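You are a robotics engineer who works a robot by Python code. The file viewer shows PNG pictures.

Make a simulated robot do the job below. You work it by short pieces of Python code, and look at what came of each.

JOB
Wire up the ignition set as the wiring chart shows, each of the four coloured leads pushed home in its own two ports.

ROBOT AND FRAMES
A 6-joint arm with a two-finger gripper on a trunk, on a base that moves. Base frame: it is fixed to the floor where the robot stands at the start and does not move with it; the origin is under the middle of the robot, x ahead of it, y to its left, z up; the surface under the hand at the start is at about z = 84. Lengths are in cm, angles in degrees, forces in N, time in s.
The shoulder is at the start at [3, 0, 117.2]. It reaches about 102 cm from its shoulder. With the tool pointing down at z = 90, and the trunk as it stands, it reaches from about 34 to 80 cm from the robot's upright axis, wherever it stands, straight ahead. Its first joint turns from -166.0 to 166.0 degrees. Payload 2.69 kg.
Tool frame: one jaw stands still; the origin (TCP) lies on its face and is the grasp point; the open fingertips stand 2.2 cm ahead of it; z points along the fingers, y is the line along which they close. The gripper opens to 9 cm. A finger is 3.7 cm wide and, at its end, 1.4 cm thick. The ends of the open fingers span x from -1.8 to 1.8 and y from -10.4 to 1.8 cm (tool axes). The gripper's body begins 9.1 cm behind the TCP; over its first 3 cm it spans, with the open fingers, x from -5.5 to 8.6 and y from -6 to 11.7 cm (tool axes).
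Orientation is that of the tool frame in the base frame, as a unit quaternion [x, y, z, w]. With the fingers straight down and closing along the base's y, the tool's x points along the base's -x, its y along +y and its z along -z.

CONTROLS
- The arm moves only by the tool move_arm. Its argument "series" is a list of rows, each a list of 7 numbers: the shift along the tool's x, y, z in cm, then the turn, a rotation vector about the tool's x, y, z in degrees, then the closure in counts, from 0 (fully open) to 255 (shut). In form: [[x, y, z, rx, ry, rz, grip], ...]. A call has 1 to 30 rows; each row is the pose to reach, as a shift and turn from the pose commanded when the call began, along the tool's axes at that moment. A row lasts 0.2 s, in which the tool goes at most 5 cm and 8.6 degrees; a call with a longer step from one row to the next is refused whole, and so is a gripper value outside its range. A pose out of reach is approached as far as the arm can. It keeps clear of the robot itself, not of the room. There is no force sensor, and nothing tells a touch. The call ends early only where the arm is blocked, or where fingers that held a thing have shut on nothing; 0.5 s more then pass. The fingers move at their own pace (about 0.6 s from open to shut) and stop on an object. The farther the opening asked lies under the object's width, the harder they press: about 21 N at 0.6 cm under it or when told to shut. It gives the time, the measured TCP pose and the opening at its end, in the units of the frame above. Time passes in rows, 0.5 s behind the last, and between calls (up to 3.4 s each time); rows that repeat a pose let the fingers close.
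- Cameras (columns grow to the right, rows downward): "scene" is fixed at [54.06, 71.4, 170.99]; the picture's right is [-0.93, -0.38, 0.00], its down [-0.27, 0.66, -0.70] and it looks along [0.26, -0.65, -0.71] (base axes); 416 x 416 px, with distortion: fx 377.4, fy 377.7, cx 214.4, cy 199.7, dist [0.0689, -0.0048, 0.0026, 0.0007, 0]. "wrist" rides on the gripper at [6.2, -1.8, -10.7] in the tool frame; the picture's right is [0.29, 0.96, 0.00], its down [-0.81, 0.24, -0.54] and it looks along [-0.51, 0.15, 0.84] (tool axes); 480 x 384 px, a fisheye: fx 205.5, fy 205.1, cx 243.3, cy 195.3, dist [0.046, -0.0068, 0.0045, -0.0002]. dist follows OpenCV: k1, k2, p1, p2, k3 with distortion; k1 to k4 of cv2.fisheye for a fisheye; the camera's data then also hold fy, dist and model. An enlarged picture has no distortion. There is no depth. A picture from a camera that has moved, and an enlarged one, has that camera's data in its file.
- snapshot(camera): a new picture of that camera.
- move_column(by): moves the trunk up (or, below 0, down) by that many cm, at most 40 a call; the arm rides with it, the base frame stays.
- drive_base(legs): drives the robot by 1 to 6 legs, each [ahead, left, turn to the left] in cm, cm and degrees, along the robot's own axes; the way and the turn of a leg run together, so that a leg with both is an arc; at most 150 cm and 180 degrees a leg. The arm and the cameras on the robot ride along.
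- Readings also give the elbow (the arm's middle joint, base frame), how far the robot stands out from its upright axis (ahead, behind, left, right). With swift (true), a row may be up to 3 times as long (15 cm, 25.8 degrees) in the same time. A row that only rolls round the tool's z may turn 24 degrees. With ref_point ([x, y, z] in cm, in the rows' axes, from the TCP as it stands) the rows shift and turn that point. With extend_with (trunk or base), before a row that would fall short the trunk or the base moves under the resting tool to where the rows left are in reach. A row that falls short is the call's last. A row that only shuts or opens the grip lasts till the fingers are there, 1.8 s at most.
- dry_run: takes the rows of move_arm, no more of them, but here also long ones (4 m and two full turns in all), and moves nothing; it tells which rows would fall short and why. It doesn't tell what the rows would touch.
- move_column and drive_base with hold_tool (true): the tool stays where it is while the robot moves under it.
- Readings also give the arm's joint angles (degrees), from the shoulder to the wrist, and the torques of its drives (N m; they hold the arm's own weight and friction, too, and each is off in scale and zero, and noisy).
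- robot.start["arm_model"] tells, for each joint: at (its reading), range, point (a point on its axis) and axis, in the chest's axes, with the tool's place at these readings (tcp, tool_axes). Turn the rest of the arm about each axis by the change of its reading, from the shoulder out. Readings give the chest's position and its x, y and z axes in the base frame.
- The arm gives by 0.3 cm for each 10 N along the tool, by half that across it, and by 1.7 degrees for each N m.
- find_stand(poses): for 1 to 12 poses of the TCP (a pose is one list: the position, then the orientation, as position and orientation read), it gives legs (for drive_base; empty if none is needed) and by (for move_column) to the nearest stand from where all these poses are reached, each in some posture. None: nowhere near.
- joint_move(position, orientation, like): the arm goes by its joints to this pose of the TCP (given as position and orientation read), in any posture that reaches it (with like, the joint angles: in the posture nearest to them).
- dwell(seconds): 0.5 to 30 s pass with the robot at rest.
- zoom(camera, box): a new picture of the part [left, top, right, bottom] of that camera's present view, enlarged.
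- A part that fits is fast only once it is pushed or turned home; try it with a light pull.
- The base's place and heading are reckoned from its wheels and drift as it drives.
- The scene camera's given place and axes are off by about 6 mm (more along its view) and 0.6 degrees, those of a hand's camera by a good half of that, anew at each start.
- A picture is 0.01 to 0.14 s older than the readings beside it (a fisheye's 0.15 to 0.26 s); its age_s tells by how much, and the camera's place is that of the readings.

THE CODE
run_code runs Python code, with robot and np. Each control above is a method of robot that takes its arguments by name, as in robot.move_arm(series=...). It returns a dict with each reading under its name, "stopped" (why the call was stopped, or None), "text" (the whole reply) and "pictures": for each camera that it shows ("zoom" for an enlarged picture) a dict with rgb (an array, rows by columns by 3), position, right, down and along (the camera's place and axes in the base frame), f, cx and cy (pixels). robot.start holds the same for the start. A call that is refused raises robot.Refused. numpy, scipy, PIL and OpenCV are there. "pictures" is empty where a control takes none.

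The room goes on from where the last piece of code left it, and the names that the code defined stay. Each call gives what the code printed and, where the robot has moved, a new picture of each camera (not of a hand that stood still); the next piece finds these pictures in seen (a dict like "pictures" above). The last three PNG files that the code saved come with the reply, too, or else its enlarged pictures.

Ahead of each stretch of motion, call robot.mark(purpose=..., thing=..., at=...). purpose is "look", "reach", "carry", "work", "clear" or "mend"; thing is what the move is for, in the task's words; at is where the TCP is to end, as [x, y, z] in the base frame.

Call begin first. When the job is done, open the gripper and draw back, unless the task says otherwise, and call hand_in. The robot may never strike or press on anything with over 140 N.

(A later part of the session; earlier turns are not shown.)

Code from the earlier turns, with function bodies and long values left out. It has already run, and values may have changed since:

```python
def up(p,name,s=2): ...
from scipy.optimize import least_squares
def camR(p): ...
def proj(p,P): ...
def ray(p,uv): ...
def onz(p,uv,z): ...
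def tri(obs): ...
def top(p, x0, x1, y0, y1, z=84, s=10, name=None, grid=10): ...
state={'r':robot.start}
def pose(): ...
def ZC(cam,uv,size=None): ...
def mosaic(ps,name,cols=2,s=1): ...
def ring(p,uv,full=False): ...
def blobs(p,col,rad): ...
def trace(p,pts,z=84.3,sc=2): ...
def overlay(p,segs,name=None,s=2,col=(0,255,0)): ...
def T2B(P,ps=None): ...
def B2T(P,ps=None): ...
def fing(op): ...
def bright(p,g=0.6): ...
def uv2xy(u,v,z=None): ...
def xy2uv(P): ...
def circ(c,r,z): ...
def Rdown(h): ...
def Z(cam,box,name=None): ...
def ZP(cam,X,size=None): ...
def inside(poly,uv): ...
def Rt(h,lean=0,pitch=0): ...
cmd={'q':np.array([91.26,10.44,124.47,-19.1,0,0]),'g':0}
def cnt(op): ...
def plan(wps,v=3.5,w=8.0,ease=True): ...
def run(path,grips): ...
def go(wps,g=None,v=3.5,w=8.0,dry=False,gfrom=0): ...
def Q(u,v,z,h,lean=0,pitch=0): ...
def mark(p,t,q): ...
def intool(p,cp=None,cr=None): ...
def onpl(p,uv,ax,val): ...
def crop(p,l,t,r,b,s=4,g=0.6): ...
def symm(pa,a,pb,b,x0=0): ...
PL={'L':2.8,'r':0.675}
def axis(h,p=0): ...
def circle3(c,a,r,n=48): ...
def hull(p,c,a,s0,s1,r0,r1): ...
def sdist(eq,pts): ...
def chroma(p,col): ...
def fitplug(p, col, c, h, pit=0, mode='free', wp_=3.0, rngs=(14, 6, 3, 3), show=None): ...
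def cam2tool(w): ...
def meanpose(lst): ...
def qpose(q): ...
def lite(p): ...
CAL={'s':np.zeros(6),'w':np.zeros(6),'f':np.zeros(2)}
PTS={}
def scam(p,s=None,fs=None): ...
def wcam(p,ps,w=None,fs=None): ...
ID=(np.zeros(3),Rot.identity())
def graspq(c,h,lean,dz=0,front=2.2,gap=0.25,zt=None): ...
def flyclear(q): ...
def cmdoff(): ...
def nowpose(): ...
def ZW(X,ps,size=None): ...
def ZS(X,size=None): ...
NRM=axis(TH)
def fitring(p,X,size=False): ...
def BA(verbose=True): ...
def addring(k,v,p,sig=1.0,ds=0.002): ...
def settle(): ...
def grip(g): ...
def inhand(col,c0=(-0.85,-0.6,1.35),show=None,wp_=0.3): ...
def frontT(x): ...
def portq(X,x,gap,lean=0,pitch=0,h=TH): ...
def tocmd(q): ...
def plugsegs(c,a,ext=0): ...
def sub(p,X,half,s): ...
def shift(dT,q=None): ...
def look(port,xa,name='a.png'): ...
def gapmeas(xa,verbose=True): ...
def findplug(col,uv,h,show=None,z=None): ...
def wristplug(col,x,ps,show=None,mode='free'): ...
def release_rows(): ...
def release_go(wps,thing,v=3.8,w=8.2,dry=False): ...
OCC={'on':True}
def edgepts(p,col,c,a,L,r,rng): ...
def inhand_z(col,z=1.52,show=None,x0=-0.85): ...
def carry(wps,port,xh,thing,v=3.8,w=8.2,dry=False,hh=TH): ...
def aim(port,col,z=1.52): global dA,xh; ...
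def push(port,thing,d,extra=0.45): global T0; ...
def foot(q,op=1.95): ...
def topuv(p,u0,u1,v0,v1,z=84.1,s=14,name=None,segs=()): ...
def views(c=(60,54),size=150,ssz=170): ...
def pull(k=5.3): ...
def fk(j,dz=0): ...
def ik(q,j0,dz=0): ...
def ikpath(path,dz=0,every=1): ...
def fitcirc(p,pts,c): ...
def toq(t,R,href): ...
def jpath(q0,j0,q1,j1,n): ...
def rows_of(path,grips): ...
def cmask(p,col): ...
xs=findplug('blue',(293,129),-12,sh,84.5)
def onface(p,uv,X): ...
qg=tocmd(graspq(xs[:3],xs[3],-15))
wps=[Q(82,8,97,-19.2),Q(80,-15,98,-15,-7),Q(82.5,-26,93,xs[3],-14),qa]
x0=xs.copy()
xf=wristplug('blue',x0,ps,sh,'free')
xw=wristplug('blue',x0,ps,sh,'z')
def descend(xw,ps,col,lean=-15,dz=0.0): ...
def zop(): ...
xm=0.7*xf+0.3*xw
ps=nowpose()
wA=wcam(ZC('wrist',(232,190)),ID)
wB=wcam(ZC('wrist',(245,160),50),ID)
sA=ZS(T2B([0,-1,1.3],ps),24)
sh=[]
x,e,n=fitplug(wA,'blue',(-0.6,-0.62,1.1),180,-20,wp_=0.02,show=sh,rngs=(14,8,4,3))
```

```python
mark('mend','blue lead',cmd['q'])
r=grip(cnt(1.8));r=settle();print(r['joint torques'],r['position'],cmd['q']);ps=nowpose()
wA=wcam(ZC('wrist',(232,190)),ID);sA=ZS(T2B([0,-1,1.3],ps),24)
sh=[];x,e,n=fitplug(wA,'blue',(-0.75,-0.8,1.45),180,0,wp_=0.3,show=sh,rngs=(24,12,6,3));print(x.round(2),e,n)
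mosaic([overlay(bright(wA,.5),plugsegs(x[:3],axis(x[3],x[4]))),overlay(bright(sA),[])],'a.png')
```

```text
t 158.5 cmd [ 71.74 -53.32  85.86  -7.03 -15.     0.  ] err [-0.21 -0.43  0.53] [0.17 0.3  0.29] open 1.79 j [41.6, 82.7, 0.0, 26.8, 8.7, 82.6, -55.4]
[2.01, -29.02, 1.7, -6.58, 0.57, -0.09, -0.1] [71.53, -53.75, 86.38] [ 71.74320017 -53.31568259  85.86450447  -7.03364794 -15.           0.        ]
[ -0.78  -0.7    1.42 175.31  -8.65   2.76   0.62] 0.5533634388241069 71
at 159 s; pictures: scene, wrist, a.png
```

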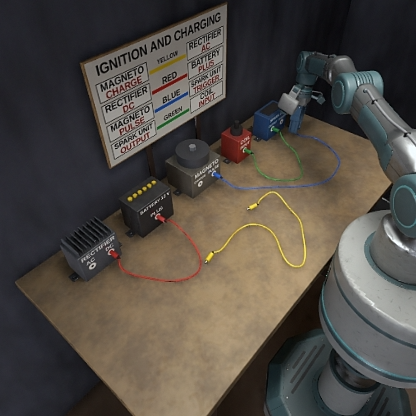

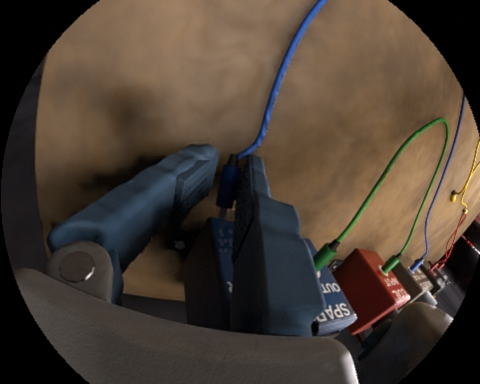

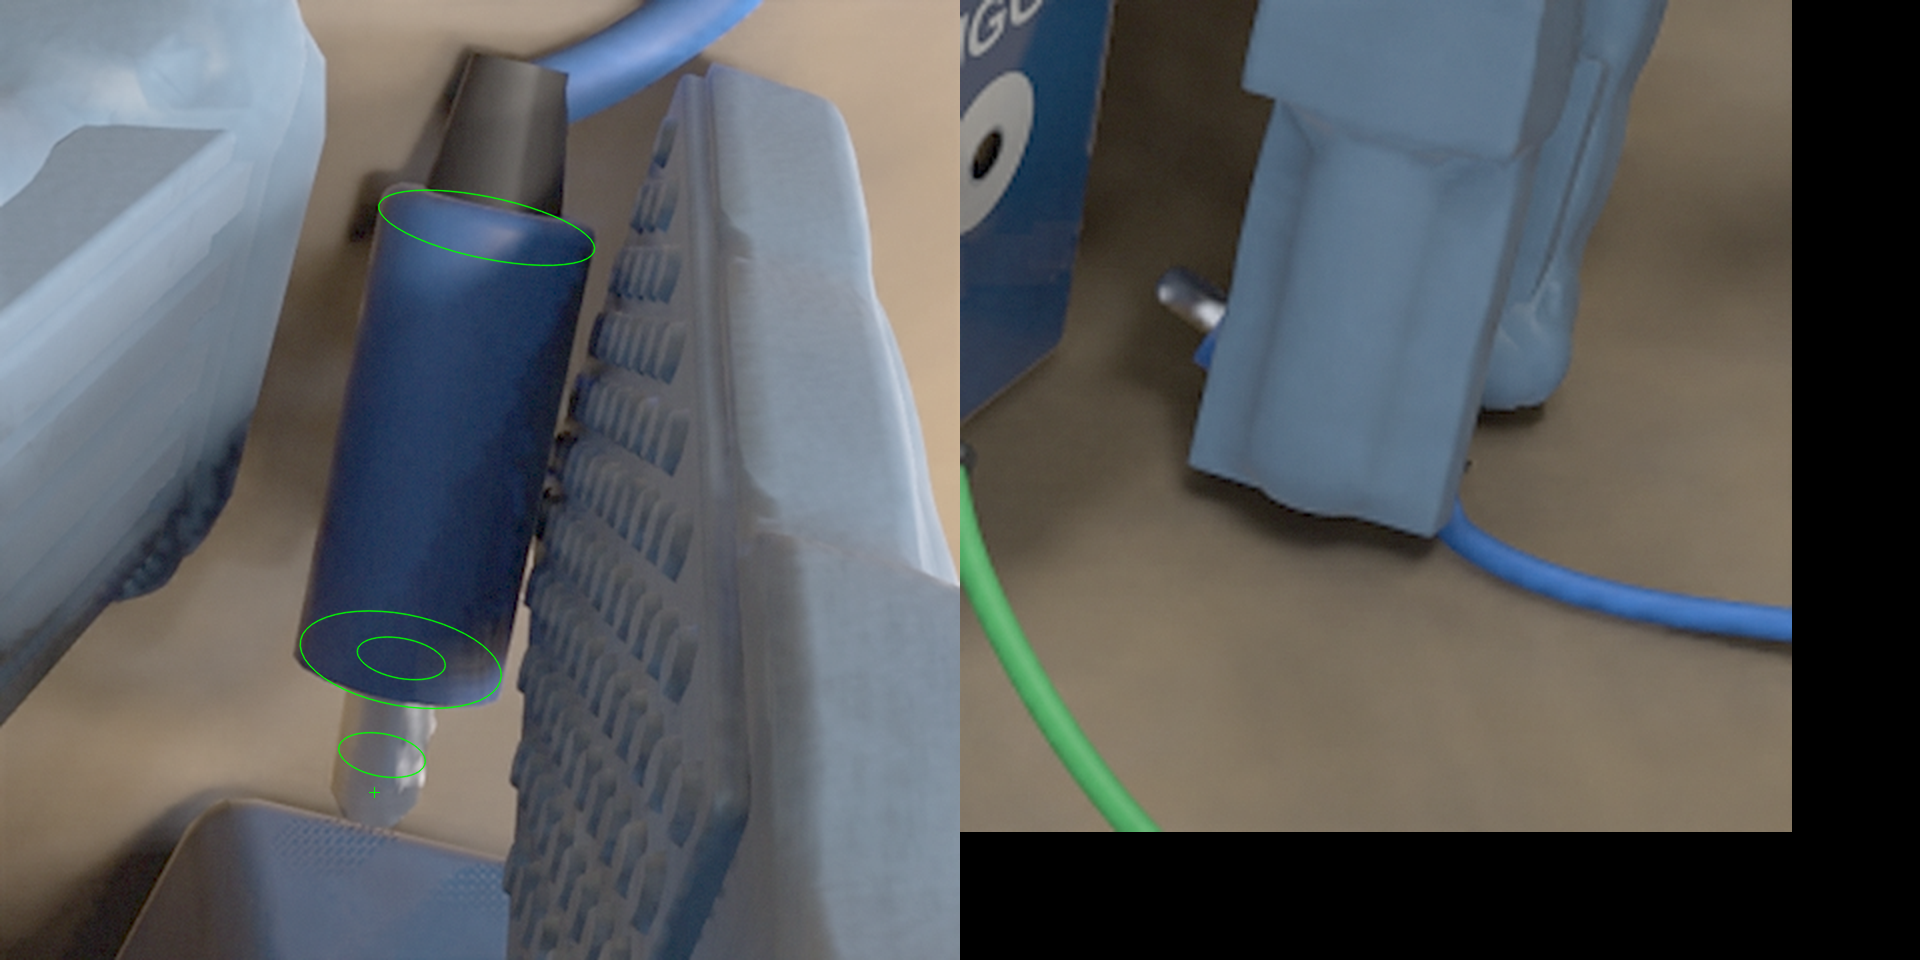

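```python
q=cmd['q'].copy();q[2]+=1.5;q[:3]+=axis(q[3]+90)*0.3
mark('mend','blue lead',q)
r=go([q],cnt(2.15),v=1.0);r=settle();print(r['joint torques']);ps=nowpose()
x0=xm.copy()
sh=[];xf=wristplug('blue',x0,ps,sh,'free');xw=wristplug('blue',x0,ps,sh,'z');print(B2T(xf[:3],ps),B2T(xw[:3],ps))
sh.append(bright(ZS(T2B([0,-1,2],ps),24))['rgb']);mosaic(sh,'a.png',cols=3)
```

```text
t 160.6 cmd [ 71.78 -53.02  87.36  -7.03 -15.     0.  ] err [-0.29 -0.12  0.21] [-0.07  0.31  0.3 ] open 2.14 j [41.3, 78.6, 0.0, 33.4, 8.8, 80.1, -55.6]
[1.93, -34.95, 1.7, -8.69, 0.6, 0.42, -0.05]
wrist [ 86.23 -27.12  84.47] [-6.6  0. ] 0.13 96
wrist [ 86.17 -27.17  84.57] [-6.6 -0. ] 0.23 90
[-1.08631292 -1.44244783  2.80380204] [-1.02362504 -1.44862971  2.7051456 ]
at 161 s; pictures: scene, wrist, a.png
```

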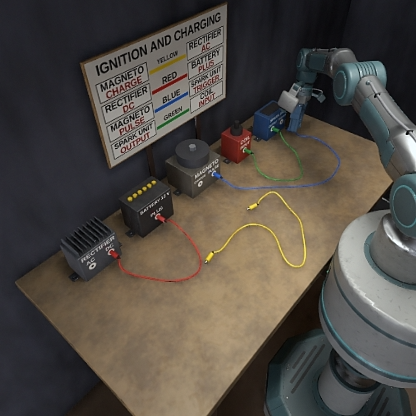

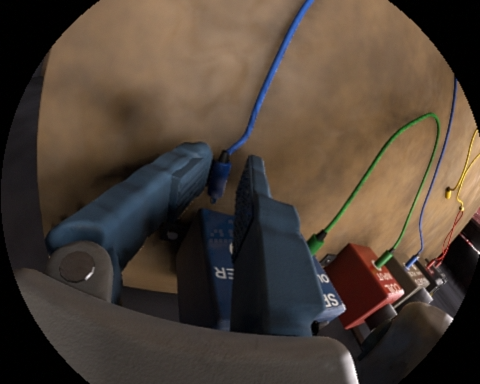

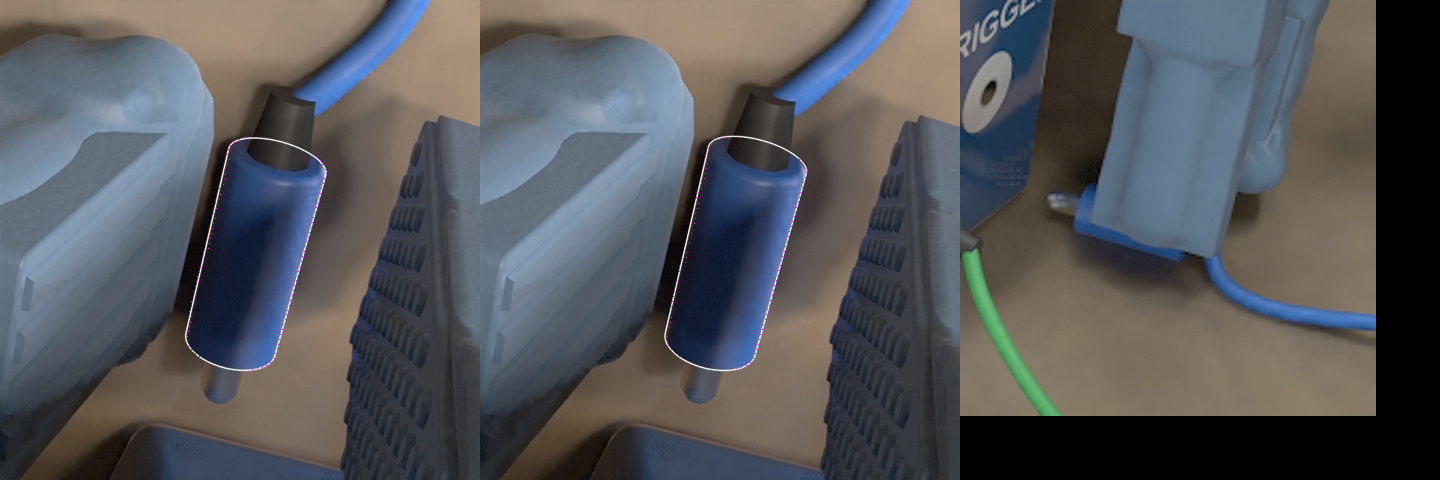

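```python
xm=(xf+xw)/2
q=graspq(xm[:3],xm[3],-15,dz=0.12,front=2.12,gap=0.55);q[:3]+=cmd['q'][:3]-ps[0];print((q-cmd['q']).round(2))
mark('mend','blue lead',q)
q1=q.copy();q1[2]+=0.7
r=run([q1,q],[cmd['g']]*2);r=settle();print(r['joint torques']);ps=nowpose()
wA=wcam(ZC('wrist',(232,190)),ID);sA=ZS(T2B([0,-1,1.3],ps),24)
sh=[];x,e,n=fitplug(wA,'blue',(-0.75,-1.1,1.45),180,0,wp_=0.3,show=sh,rngs=(24,12,6,3));print(x.round(2),e,n)
mosaic([overlay(bright(wA,.5),plugsegs(x[:3],axis(x[3],x[4]))),overlay(bright(sA),[])],'a.png')
```

```text
[ 0.3   0.07 -1.5   0.47  0.    0.  ]
t 161.9 cmd [ 72.08 -52.95  85.86  -6.57 -15.     0.  ] err [-0.23 -0.03  0.41] [0.27 0.15 0.04] open 2.06 j [41.2, 80.8, 0.0, 30.9, 8.7, 80.3, -55.9]
[2.25, -30.63, 1.57, -6.67, 0.38, 0.19, 0.02]
[ -0.78  -1.11   1.51 179.72   0.71   2.76   0.62] 0.12532846254219976 91
at 162 s; pictures: scene, wrist, a.png
```

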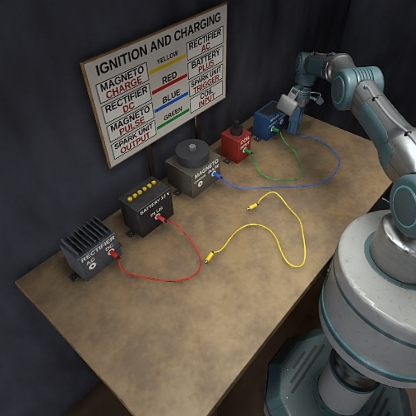

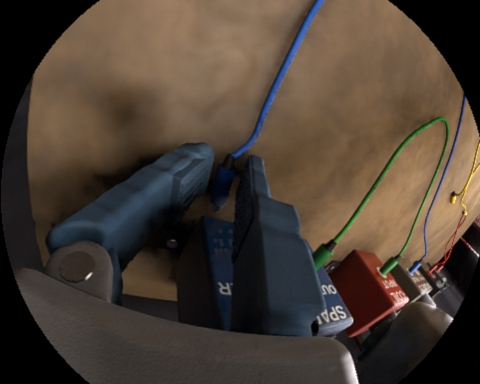

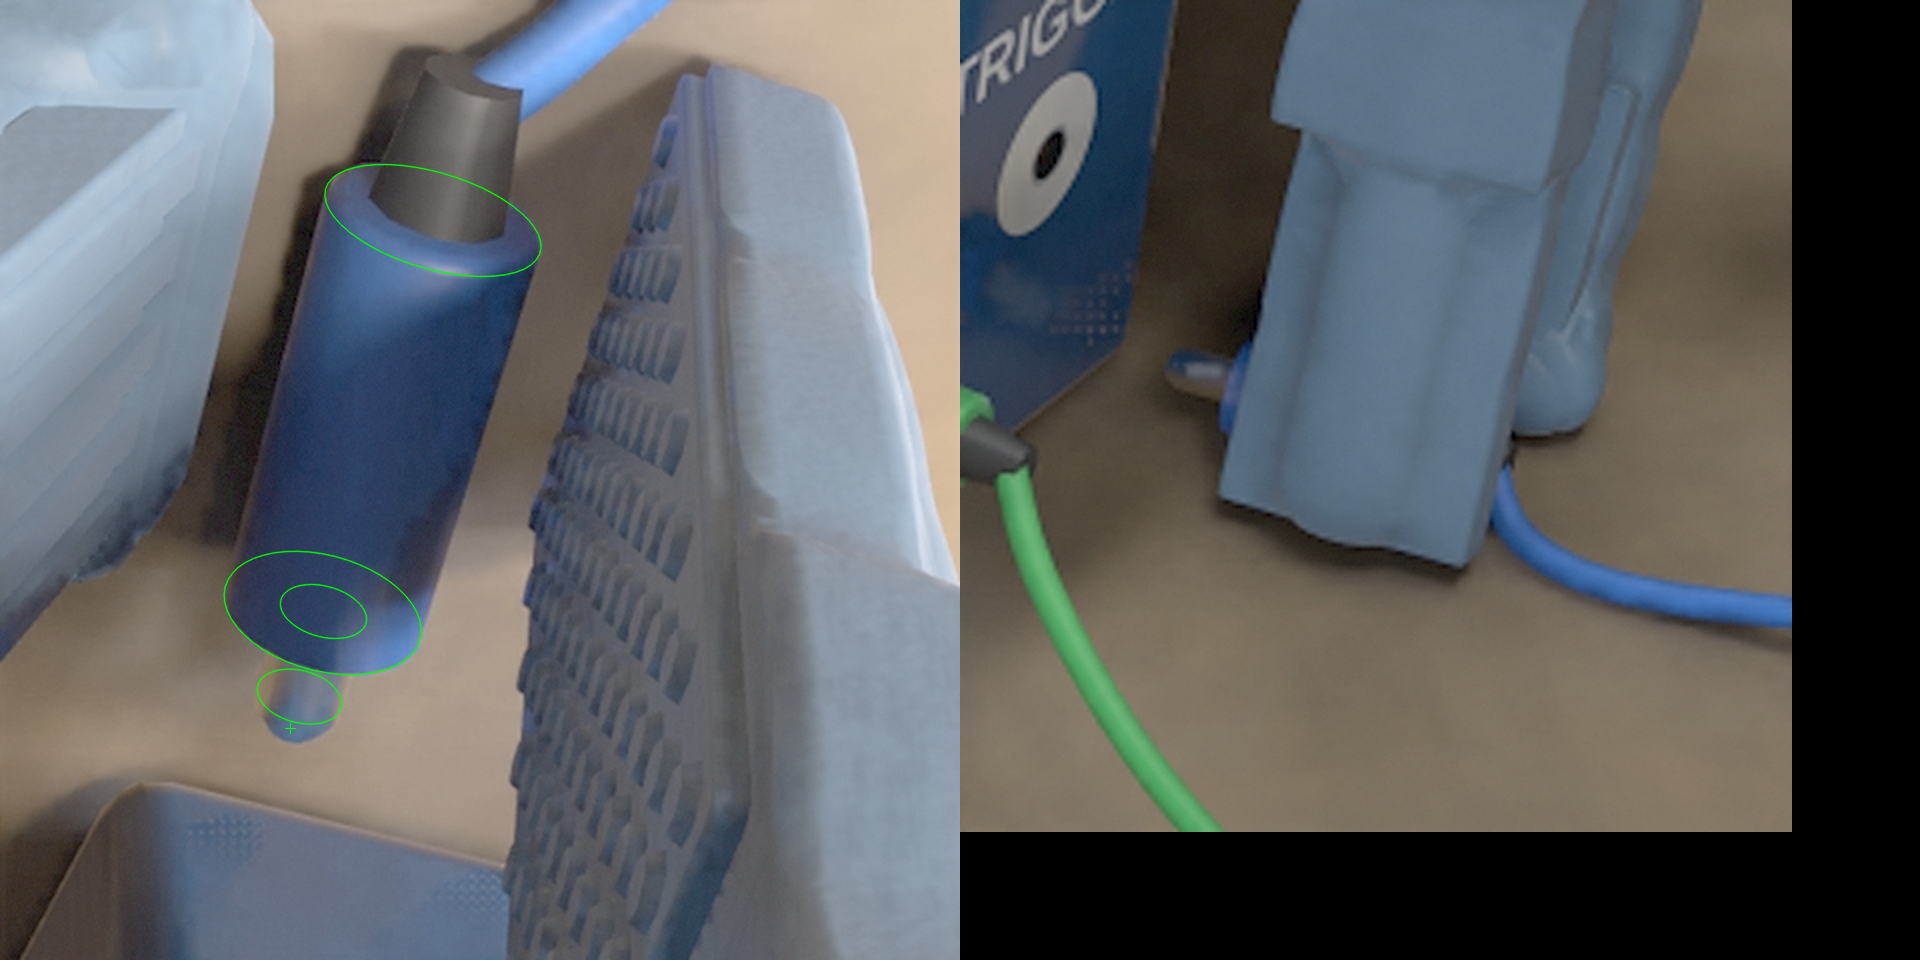

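```python
r=grip(255);r=settle();print(r['joint torques'],r['opening']);ps=nowpose()
wA=wcam(ZC('wrist',(232,190)),ID);sA=ZS(T2B([0,-1,1.3],ps),24)
x=xh=inhand_z('blue',zop(),None,-0.8)
mosaic([overlay(bright(wA,.5),plugsegs(x[:3],axis(x[3],x[4]))),overlay(bright(sA),[])],'a.png')
```

```text
t 163.0 cmd [ 72.08 -52.95  85.86  -6.57 -15.     0.  ] err [-0.3  -0.25  0.2 ] [0.27 0.02 0.14] open 0.82 j [41.1, 80.6, 0.0, 31.5, 8.7, 79.8, -55.9]
[1.51, -32.71, 2.36, -6.96, 0.66, 0.79, -0.1] 0.82
in hand [ -0.74  -0.53   1.45 183.81   0.  ] 0.46 19 open 0.82
at 164 s; pictures: scene, wrist, a.png
```

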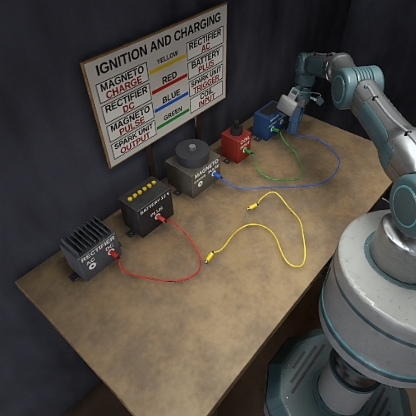

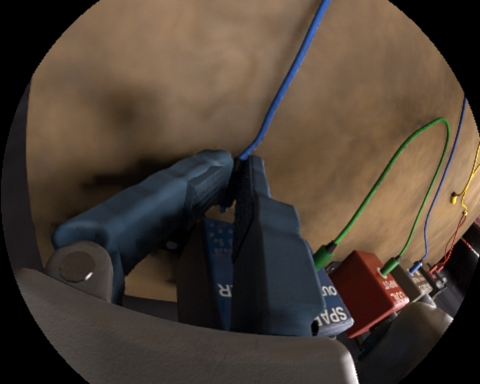

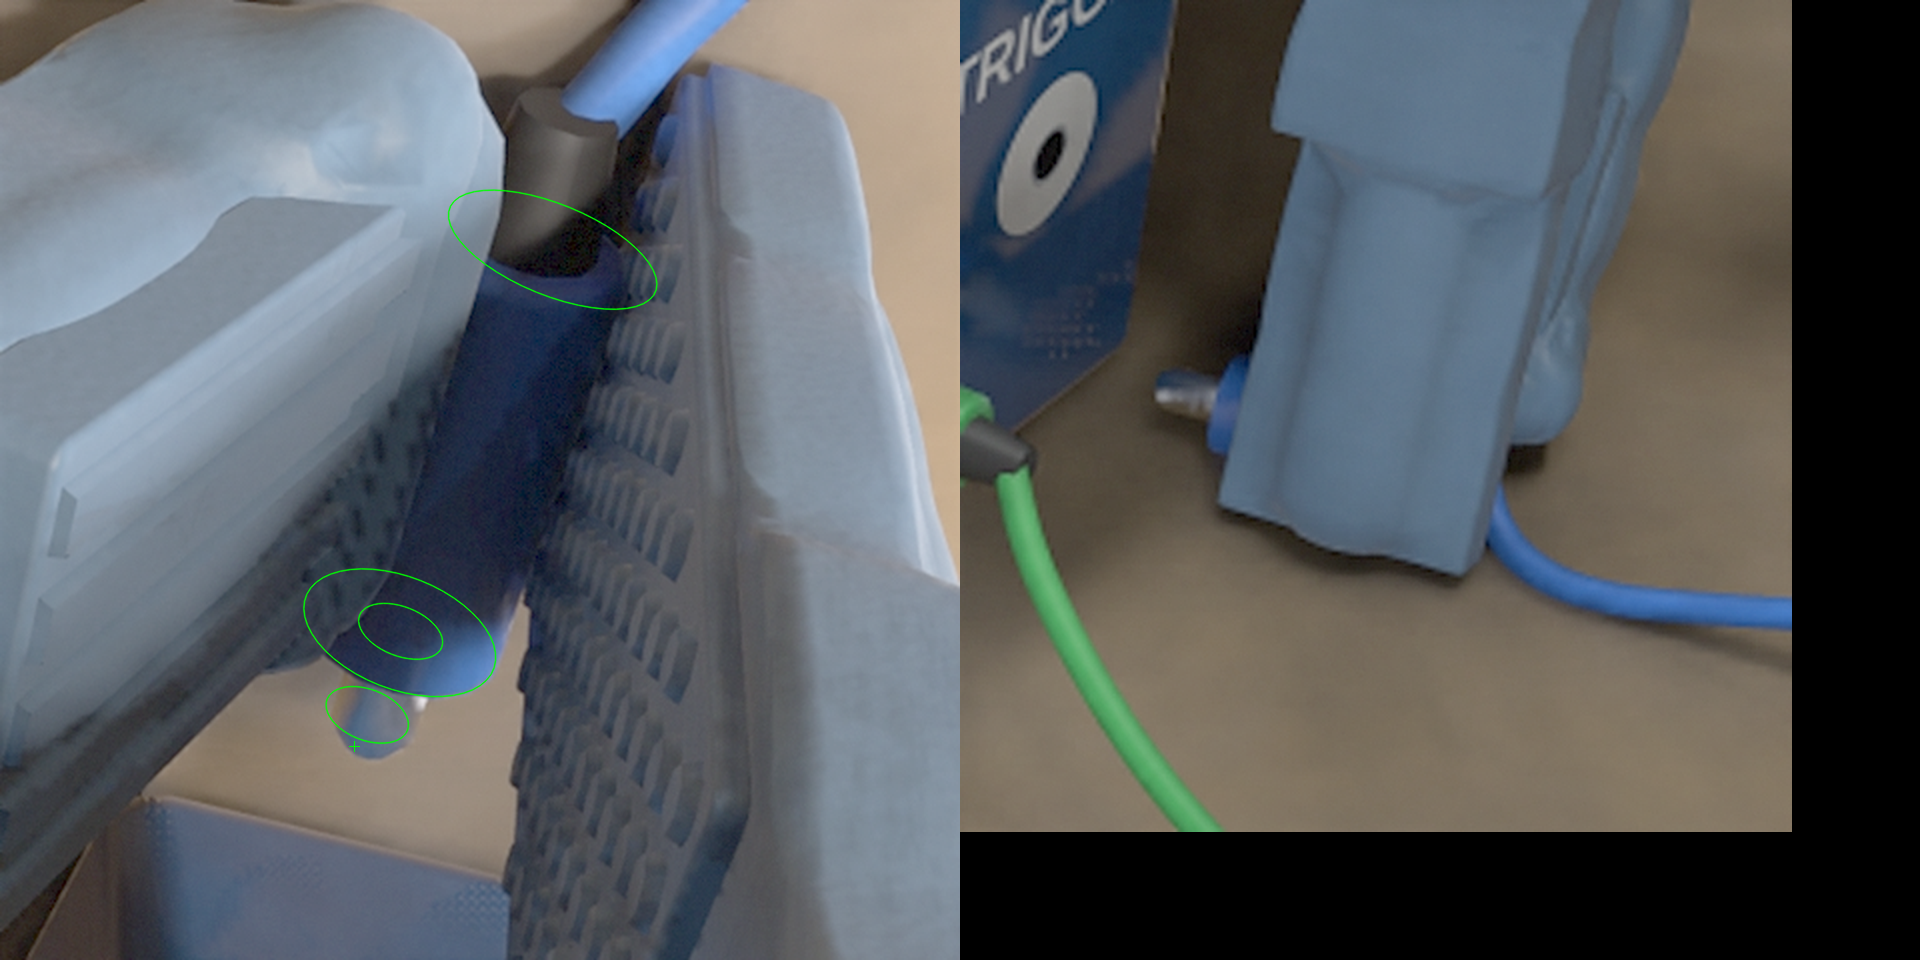

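```python
_inhand_z=inhand_z
def inhand_z(col,z=1.52,show=None,x0=-0.85):
    p=wcam(ZC('wrist',(232,200)),ID);a=axis(180);c=np.array([x0,-0.605,z]);L,rr=PL['L'],PL['r']
    for rng in(22,12,6,3):
        pts=edgepts(p,col,c,a,L,rr,rng)
        f=lambda v:np.r_[sdist(hull(p,np.array([v[0],v[1],z]),a,-L/2,L/2,rr,rr)[1],pts),(v[1]+.605)*100]
        s=least_squares(f,c[:2],loss='soft_l1',f_scale=max(.5,rng/6),diff_step=1e-5);c[:2]=s.x
    print('in hand',c.round(2),np.median(abs(s.fun)).round(2),len(pts),'open',state['r']['opening'])
    if show is not None: show.append(overlay(bright(p,.6),plugsegs(c,a),s=1))
    return np.r_[c,180,0]
xh=inhand_z('blue',zop(),None,-0.75)
wps=[Q(84,-26.3,88.6,-11,-9)]
carry(wps,'TRIGGER',xh,'blue lead',dry=True)
carry(wps,'TRIGGER',xh,'blue lead',v=2.0,w=6)
aim('TRIGGER','blue',zop())
```

```text
in hand [-0.75 -0.61  1.45] 0.34 16 open 0.82
5 every row is in reach
t 165.2 cmd [ 72.64 -50.08  89.75 -19.2    0.     0.  ] err [-0.39  0.13  0.19] [ 0.17  0.32 -0.2 ] open 0.82 j [36.5, 60.9, 0.0, 66.2, -0.3, 52.8, -36.3]
in hand [-0.77 -0.61  1.45] 0.25 3 open 0.82
[ 89.39 -24.5   88.4 ] [ 89.22 -24.25  88.51] 0.15 d [-2.41 -0.4   0.1 ]
at 166 s; pictures: scene, wrist, a.png
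```

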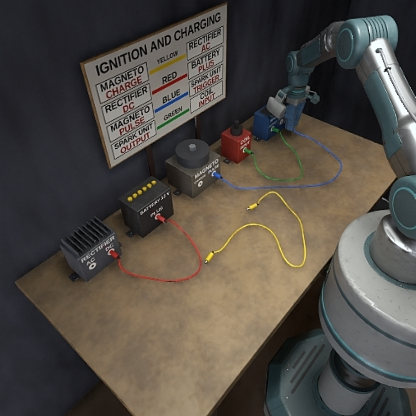

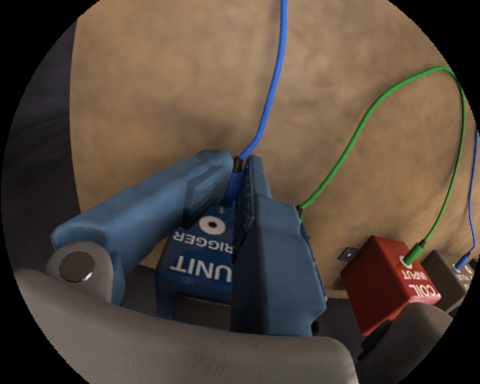

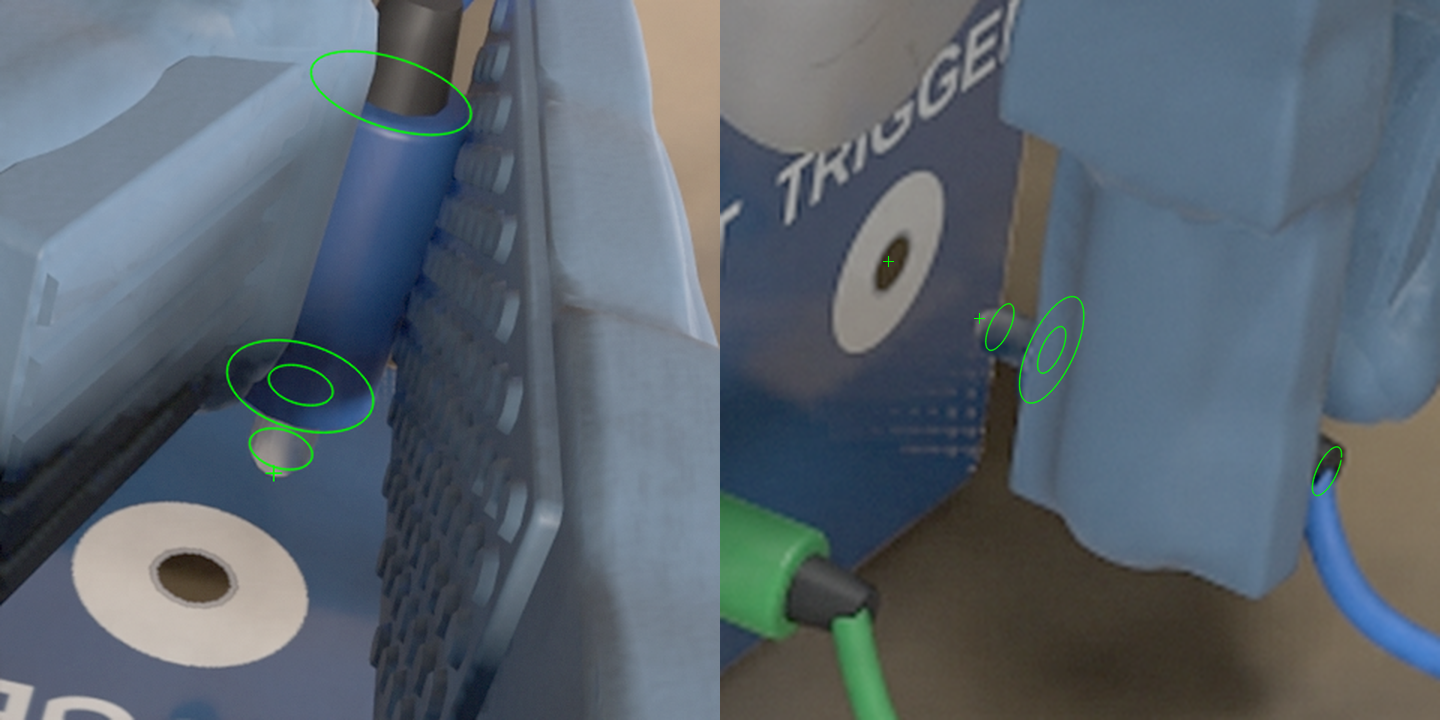

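```python
push('TRIGGER','blue lead',np.array([dA[0],dA[1],dA[2]-0.07]),0.68)
```

```text
t 167.1 cmd [ 75.43 -51.47  89.72 -19.2    0.     0.  ] err [-0.89  0.31  0.19] [-0.19  0.96 -0.09] open 0.82 j [35.4, 65.5, 0.0, 56.4, -0.4, 58.7, -35.2]
[1.97, -32.62, 1.13, -8.18, 0.5, 0.02, -0.12] [-5.5, -35.73, 0.89, -15.85, 2.29, -4.11, 0.0]
edges [[0.57, 0.98], [0.56, 0.97], [0.56, 0.97], [0.56, 0.97], [0.57, 0.97]] gap -0.026
at 168 s; pictures: scene, wrist, a.png
```

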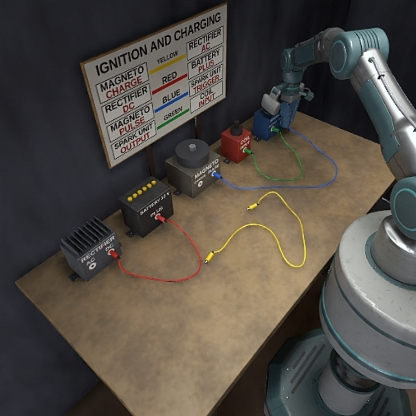

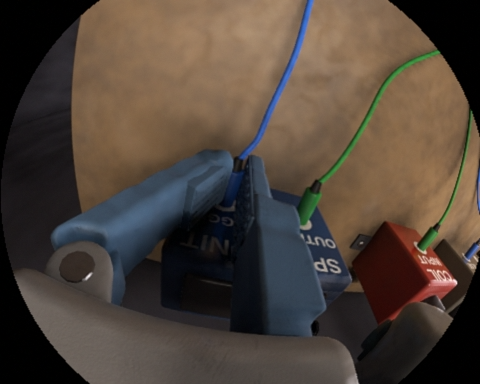

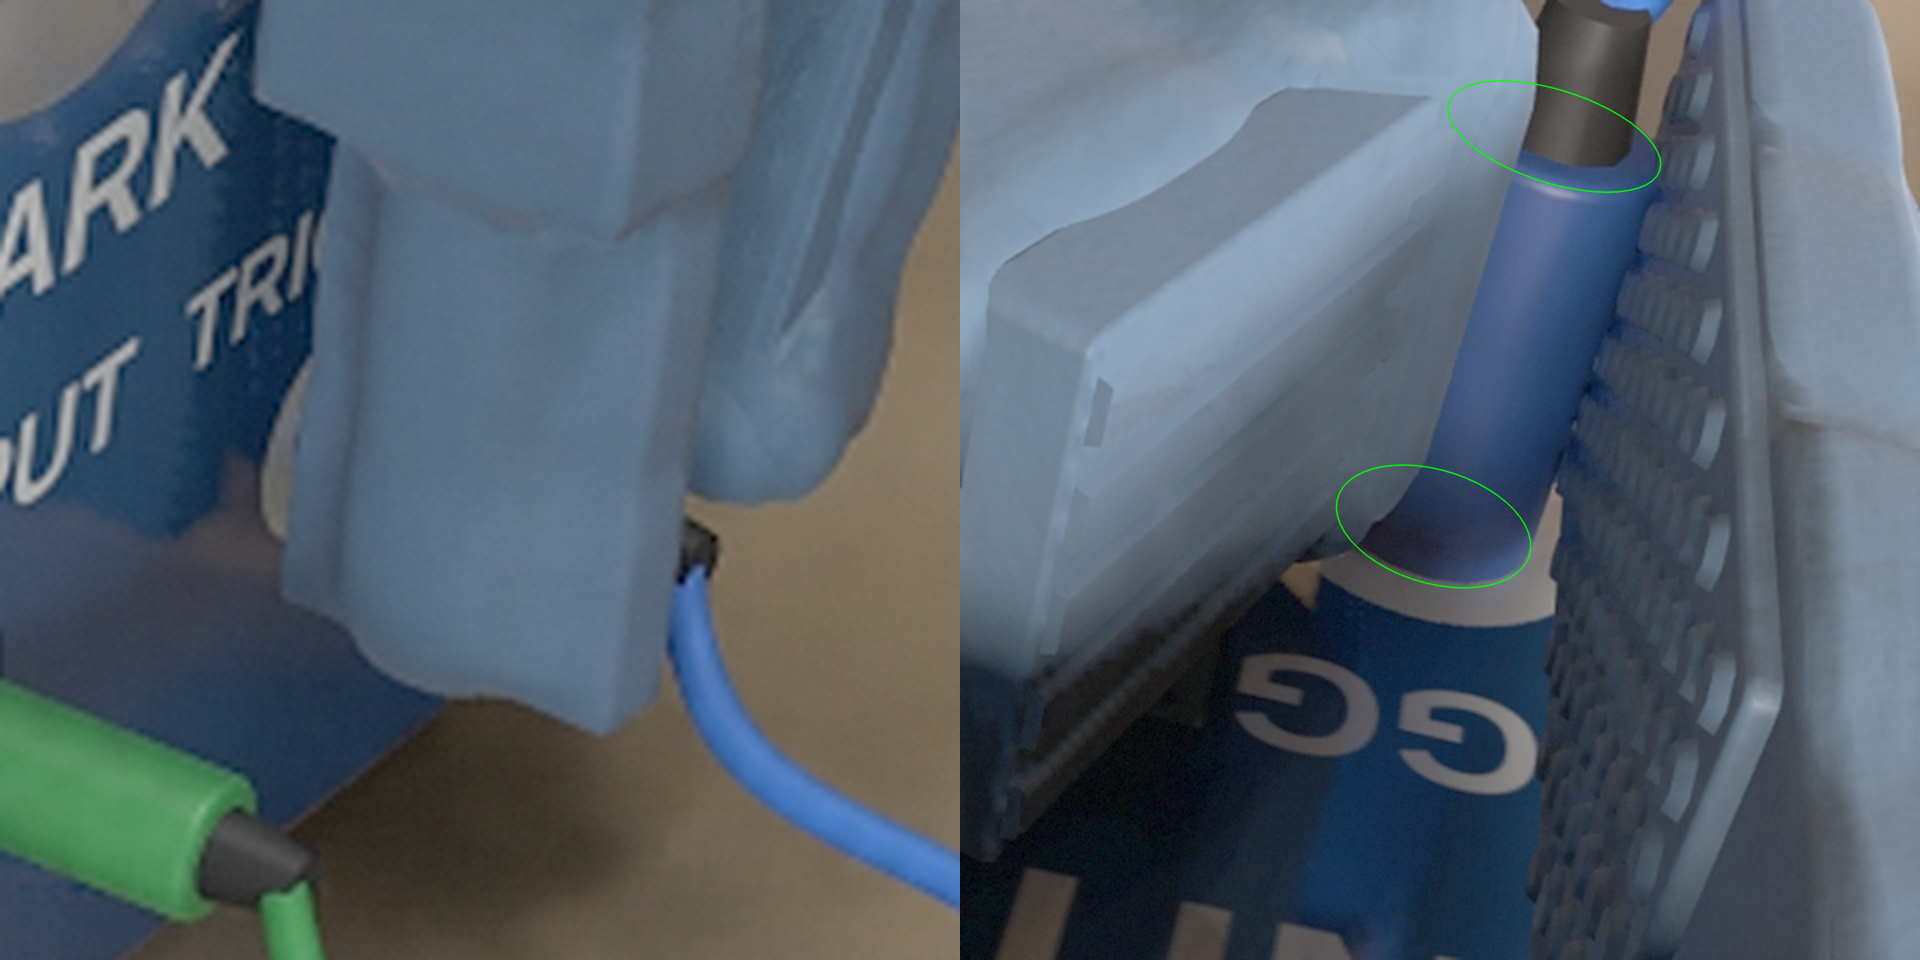

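```python
pull(5.1)
BA(False);CAL['zp']=84.40
sh=[];Y1=findplug('yellow',(252,207),55,sh,84.47);Y2=findplug('yellow',(209,258),82,sh,84.47);mosaic(sh,'a.png',s=1.5)
zt=ZS(uv2xy(70,27,85),110)
overlay(zt,foot(graspq(Y1[:3],Y1[3],-15))+foot(graspq(Y2[:3],Y2[3],-15)),'b.png')
```

```text
t 168.3 cmd [ 74.57 -51.17  89.72 -19.2    0.     0.  ] err [-0.05  0.02  0.15] [ 0.04  0.23 -0.2 ] open 0.82 j [35.7, 64.5, 0.0, 58.6, -0.1, 56.7, -35.7]
0.9137254901960785 [4.96, -32.02, 2.7, -7.43, -0.35, 0.48, 0.13]
edges [[0.58, 1.0], [0.57, 1.0], [0.58, 1.0], [0.57, 1.0], [0.58, 1.0]] gap -0.017
scene [-1.03  0.97  0.32 -0.16 -0.27  0.12] wrist [-0.01  0.13 -0.02  0.35  0.13 -0.24] [0.05 0.04 0.08 0.12 0.14 0.14] f [0.04 0.  ] zp,R,r [84.463  1.063  0.617] [0.097 0.003 0.003] rms 0.33
dres [-0.7  0.9 -0.   0.  -0.3  0.2  0.1 -0.4 -0.4 -0.3 -0.2 -0.   0.5  0.2  0.1 -0.3 -0.1  0.7 -0.2  0.2  0.1  0.1  0.2  0.1 -0.1  0. ]
scene [72.14 15.8  84.47] 55.0 0.25 94
scene [69.35 39.49 84.47] 82.0 0.42 94
at 169 s; pictures: scene, wrist, a.png, b.png
```

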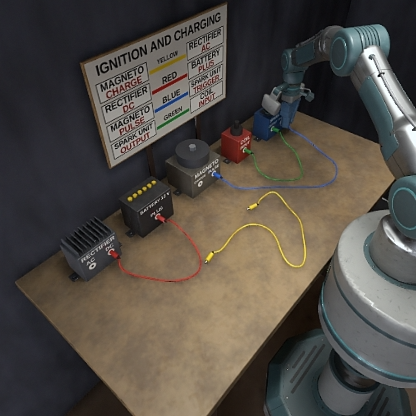

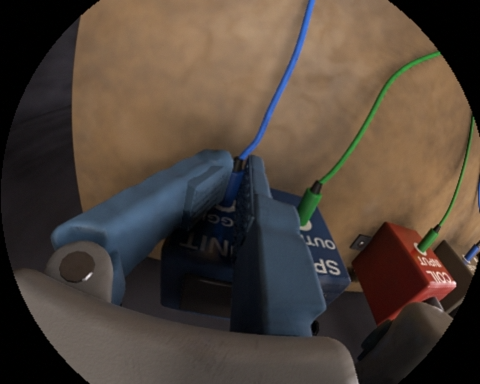

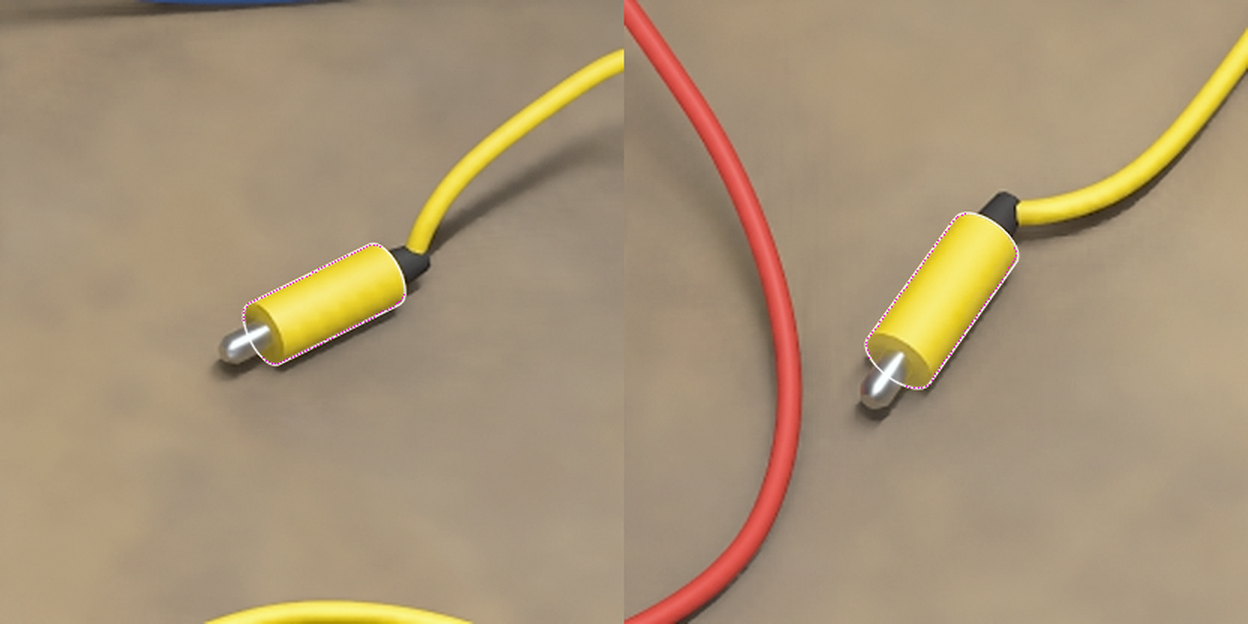

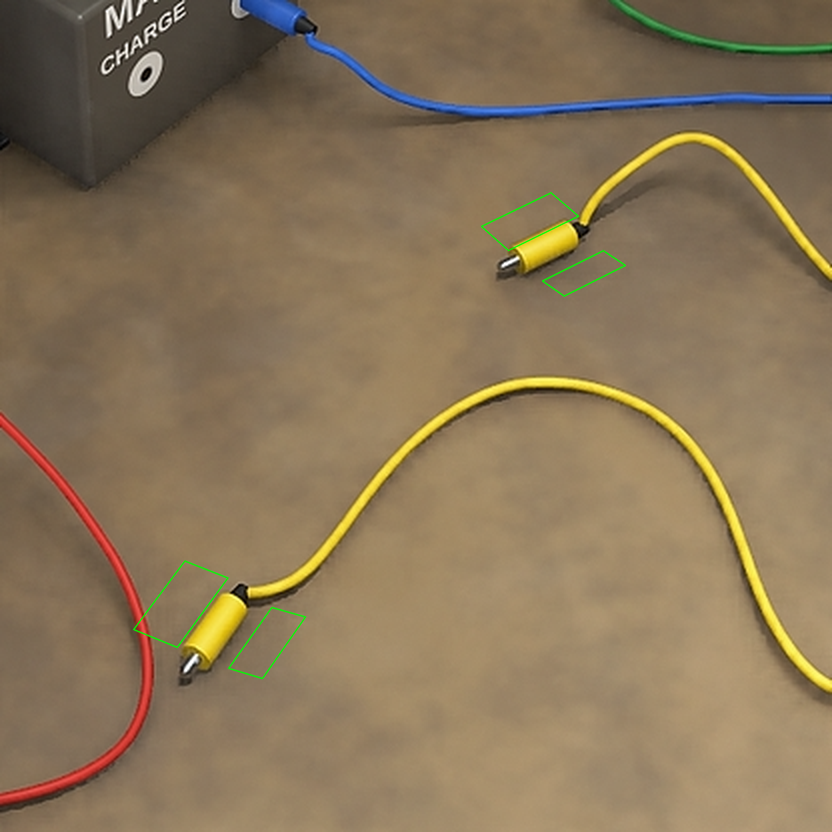

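```python
xs=Y1;qg=tocmd(graspq(xs[:3],xs[3],-15));qa=qg.copy();qa[2]+=2.4
wps=[Q(81,-18,97,-12,0),Q(74,4,98,35,-9),Q(71.8,14.3,93.5,53,-14.5),qa]
release_go(wps+[qg],'blue lead',dry=True)
release_go(wps,'blue lead')
mark('reach','yellow lead',qg)
r=go(wps,v=4.2);settle();ps=nowpose()
x0=xs.copy();x0[2]=84.42
sh=[];xf=wristplug('yellow',x0,ps,sh,'free');xw=wristplug('yellow',x0,ps,sh,'z')
sh.append(ZS(PTS['TRIGGER']-2*NRM,36)['rgb']);sh.append(bright(ZS(T2B([0,0,2],ps),36))['rgb']);mosaic(sh,'a.png',cols=2,s=1.3)
```

```text
16 every row is in reach
t 171.0 cmd [ 74.1  -50.69  92.32 -19.2    0.     0.  ] err [-0.27 -0.05  0.17] [0.02 0.11 0.25] open 1.89 j [35.9, 61.1, 0.0, 61.3, 0.0, 57.4, -35.6]
t 174.2 cmd [ 72.72  -9.05  88.13  55.02 -15.     0.  ] err [-0.55  0.06  0.22] [-0.21  0.09  0.15] open 1.89 j [5.6, 42.4, 0.0, 114.3, 4.2, 38.0, -83.2]
wrist [72.2 15.9 84.3] [54.8 -0. ] 0.16 46
wrist [72.22 15.82 84.42] [54.8 -0. ] 0.19 46
at 175 s; pictures: scene, wrist, a.png
```

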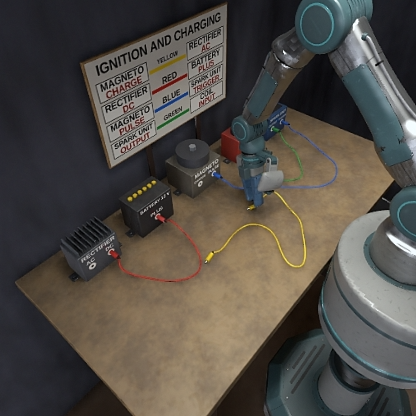

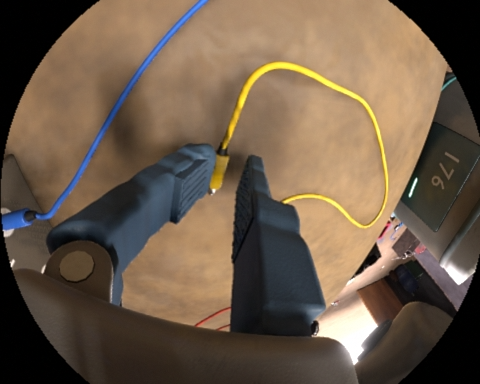

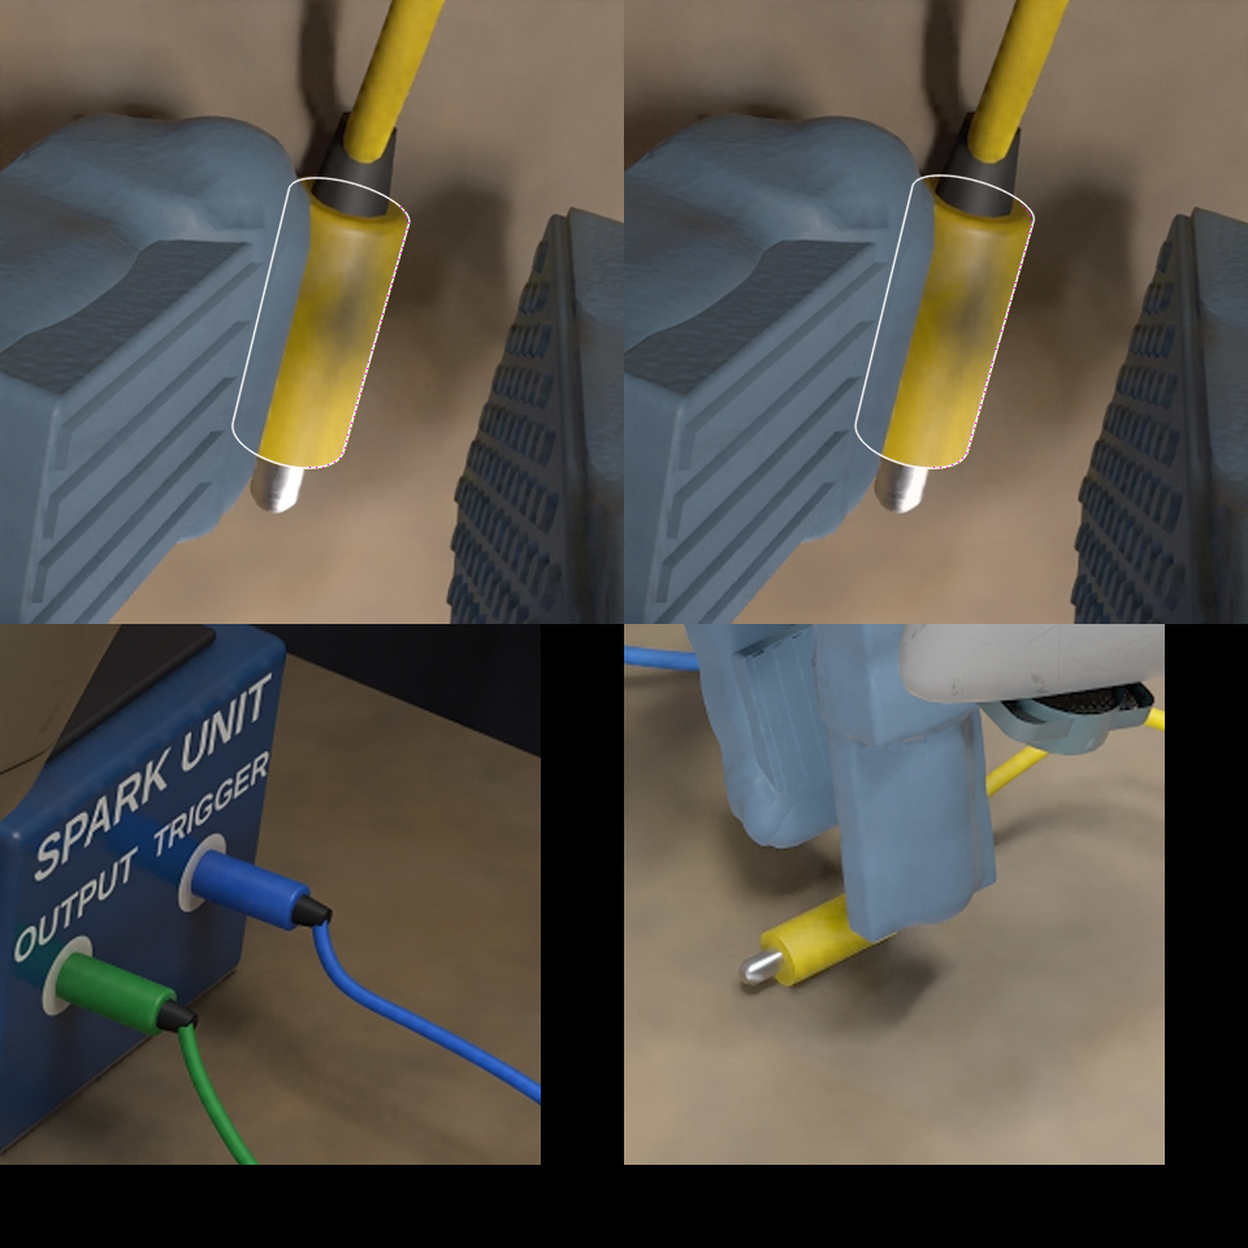

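```python
graspq.__defaults__=(0,2.2,0.28,None)
xh=descend(xw,ps,'yellow',dz=0.02)
```

```text
d [ 0.16 -0.12 -2.39 -0.24  0.    0.  ]
t 176.2 cmd [ 72.88  -9.17  85.74  54.79 -15.     0.  ] err [-0.37  0.06  0.46] [-0.01  0.   -0.1 ] open 0.75 j [5.7, 45.7, 0.0, 113.0, 4.5, 36.0, -83.7]
[2.07, -20.95, 1.5, -3.3, 0.32, 0.02, -0.03] 0.75
in hand [-0.93 -0.67  1.5 ] 0.7 10 open 0.75
at 177 s; pictures: scene, wrist, a.png
```

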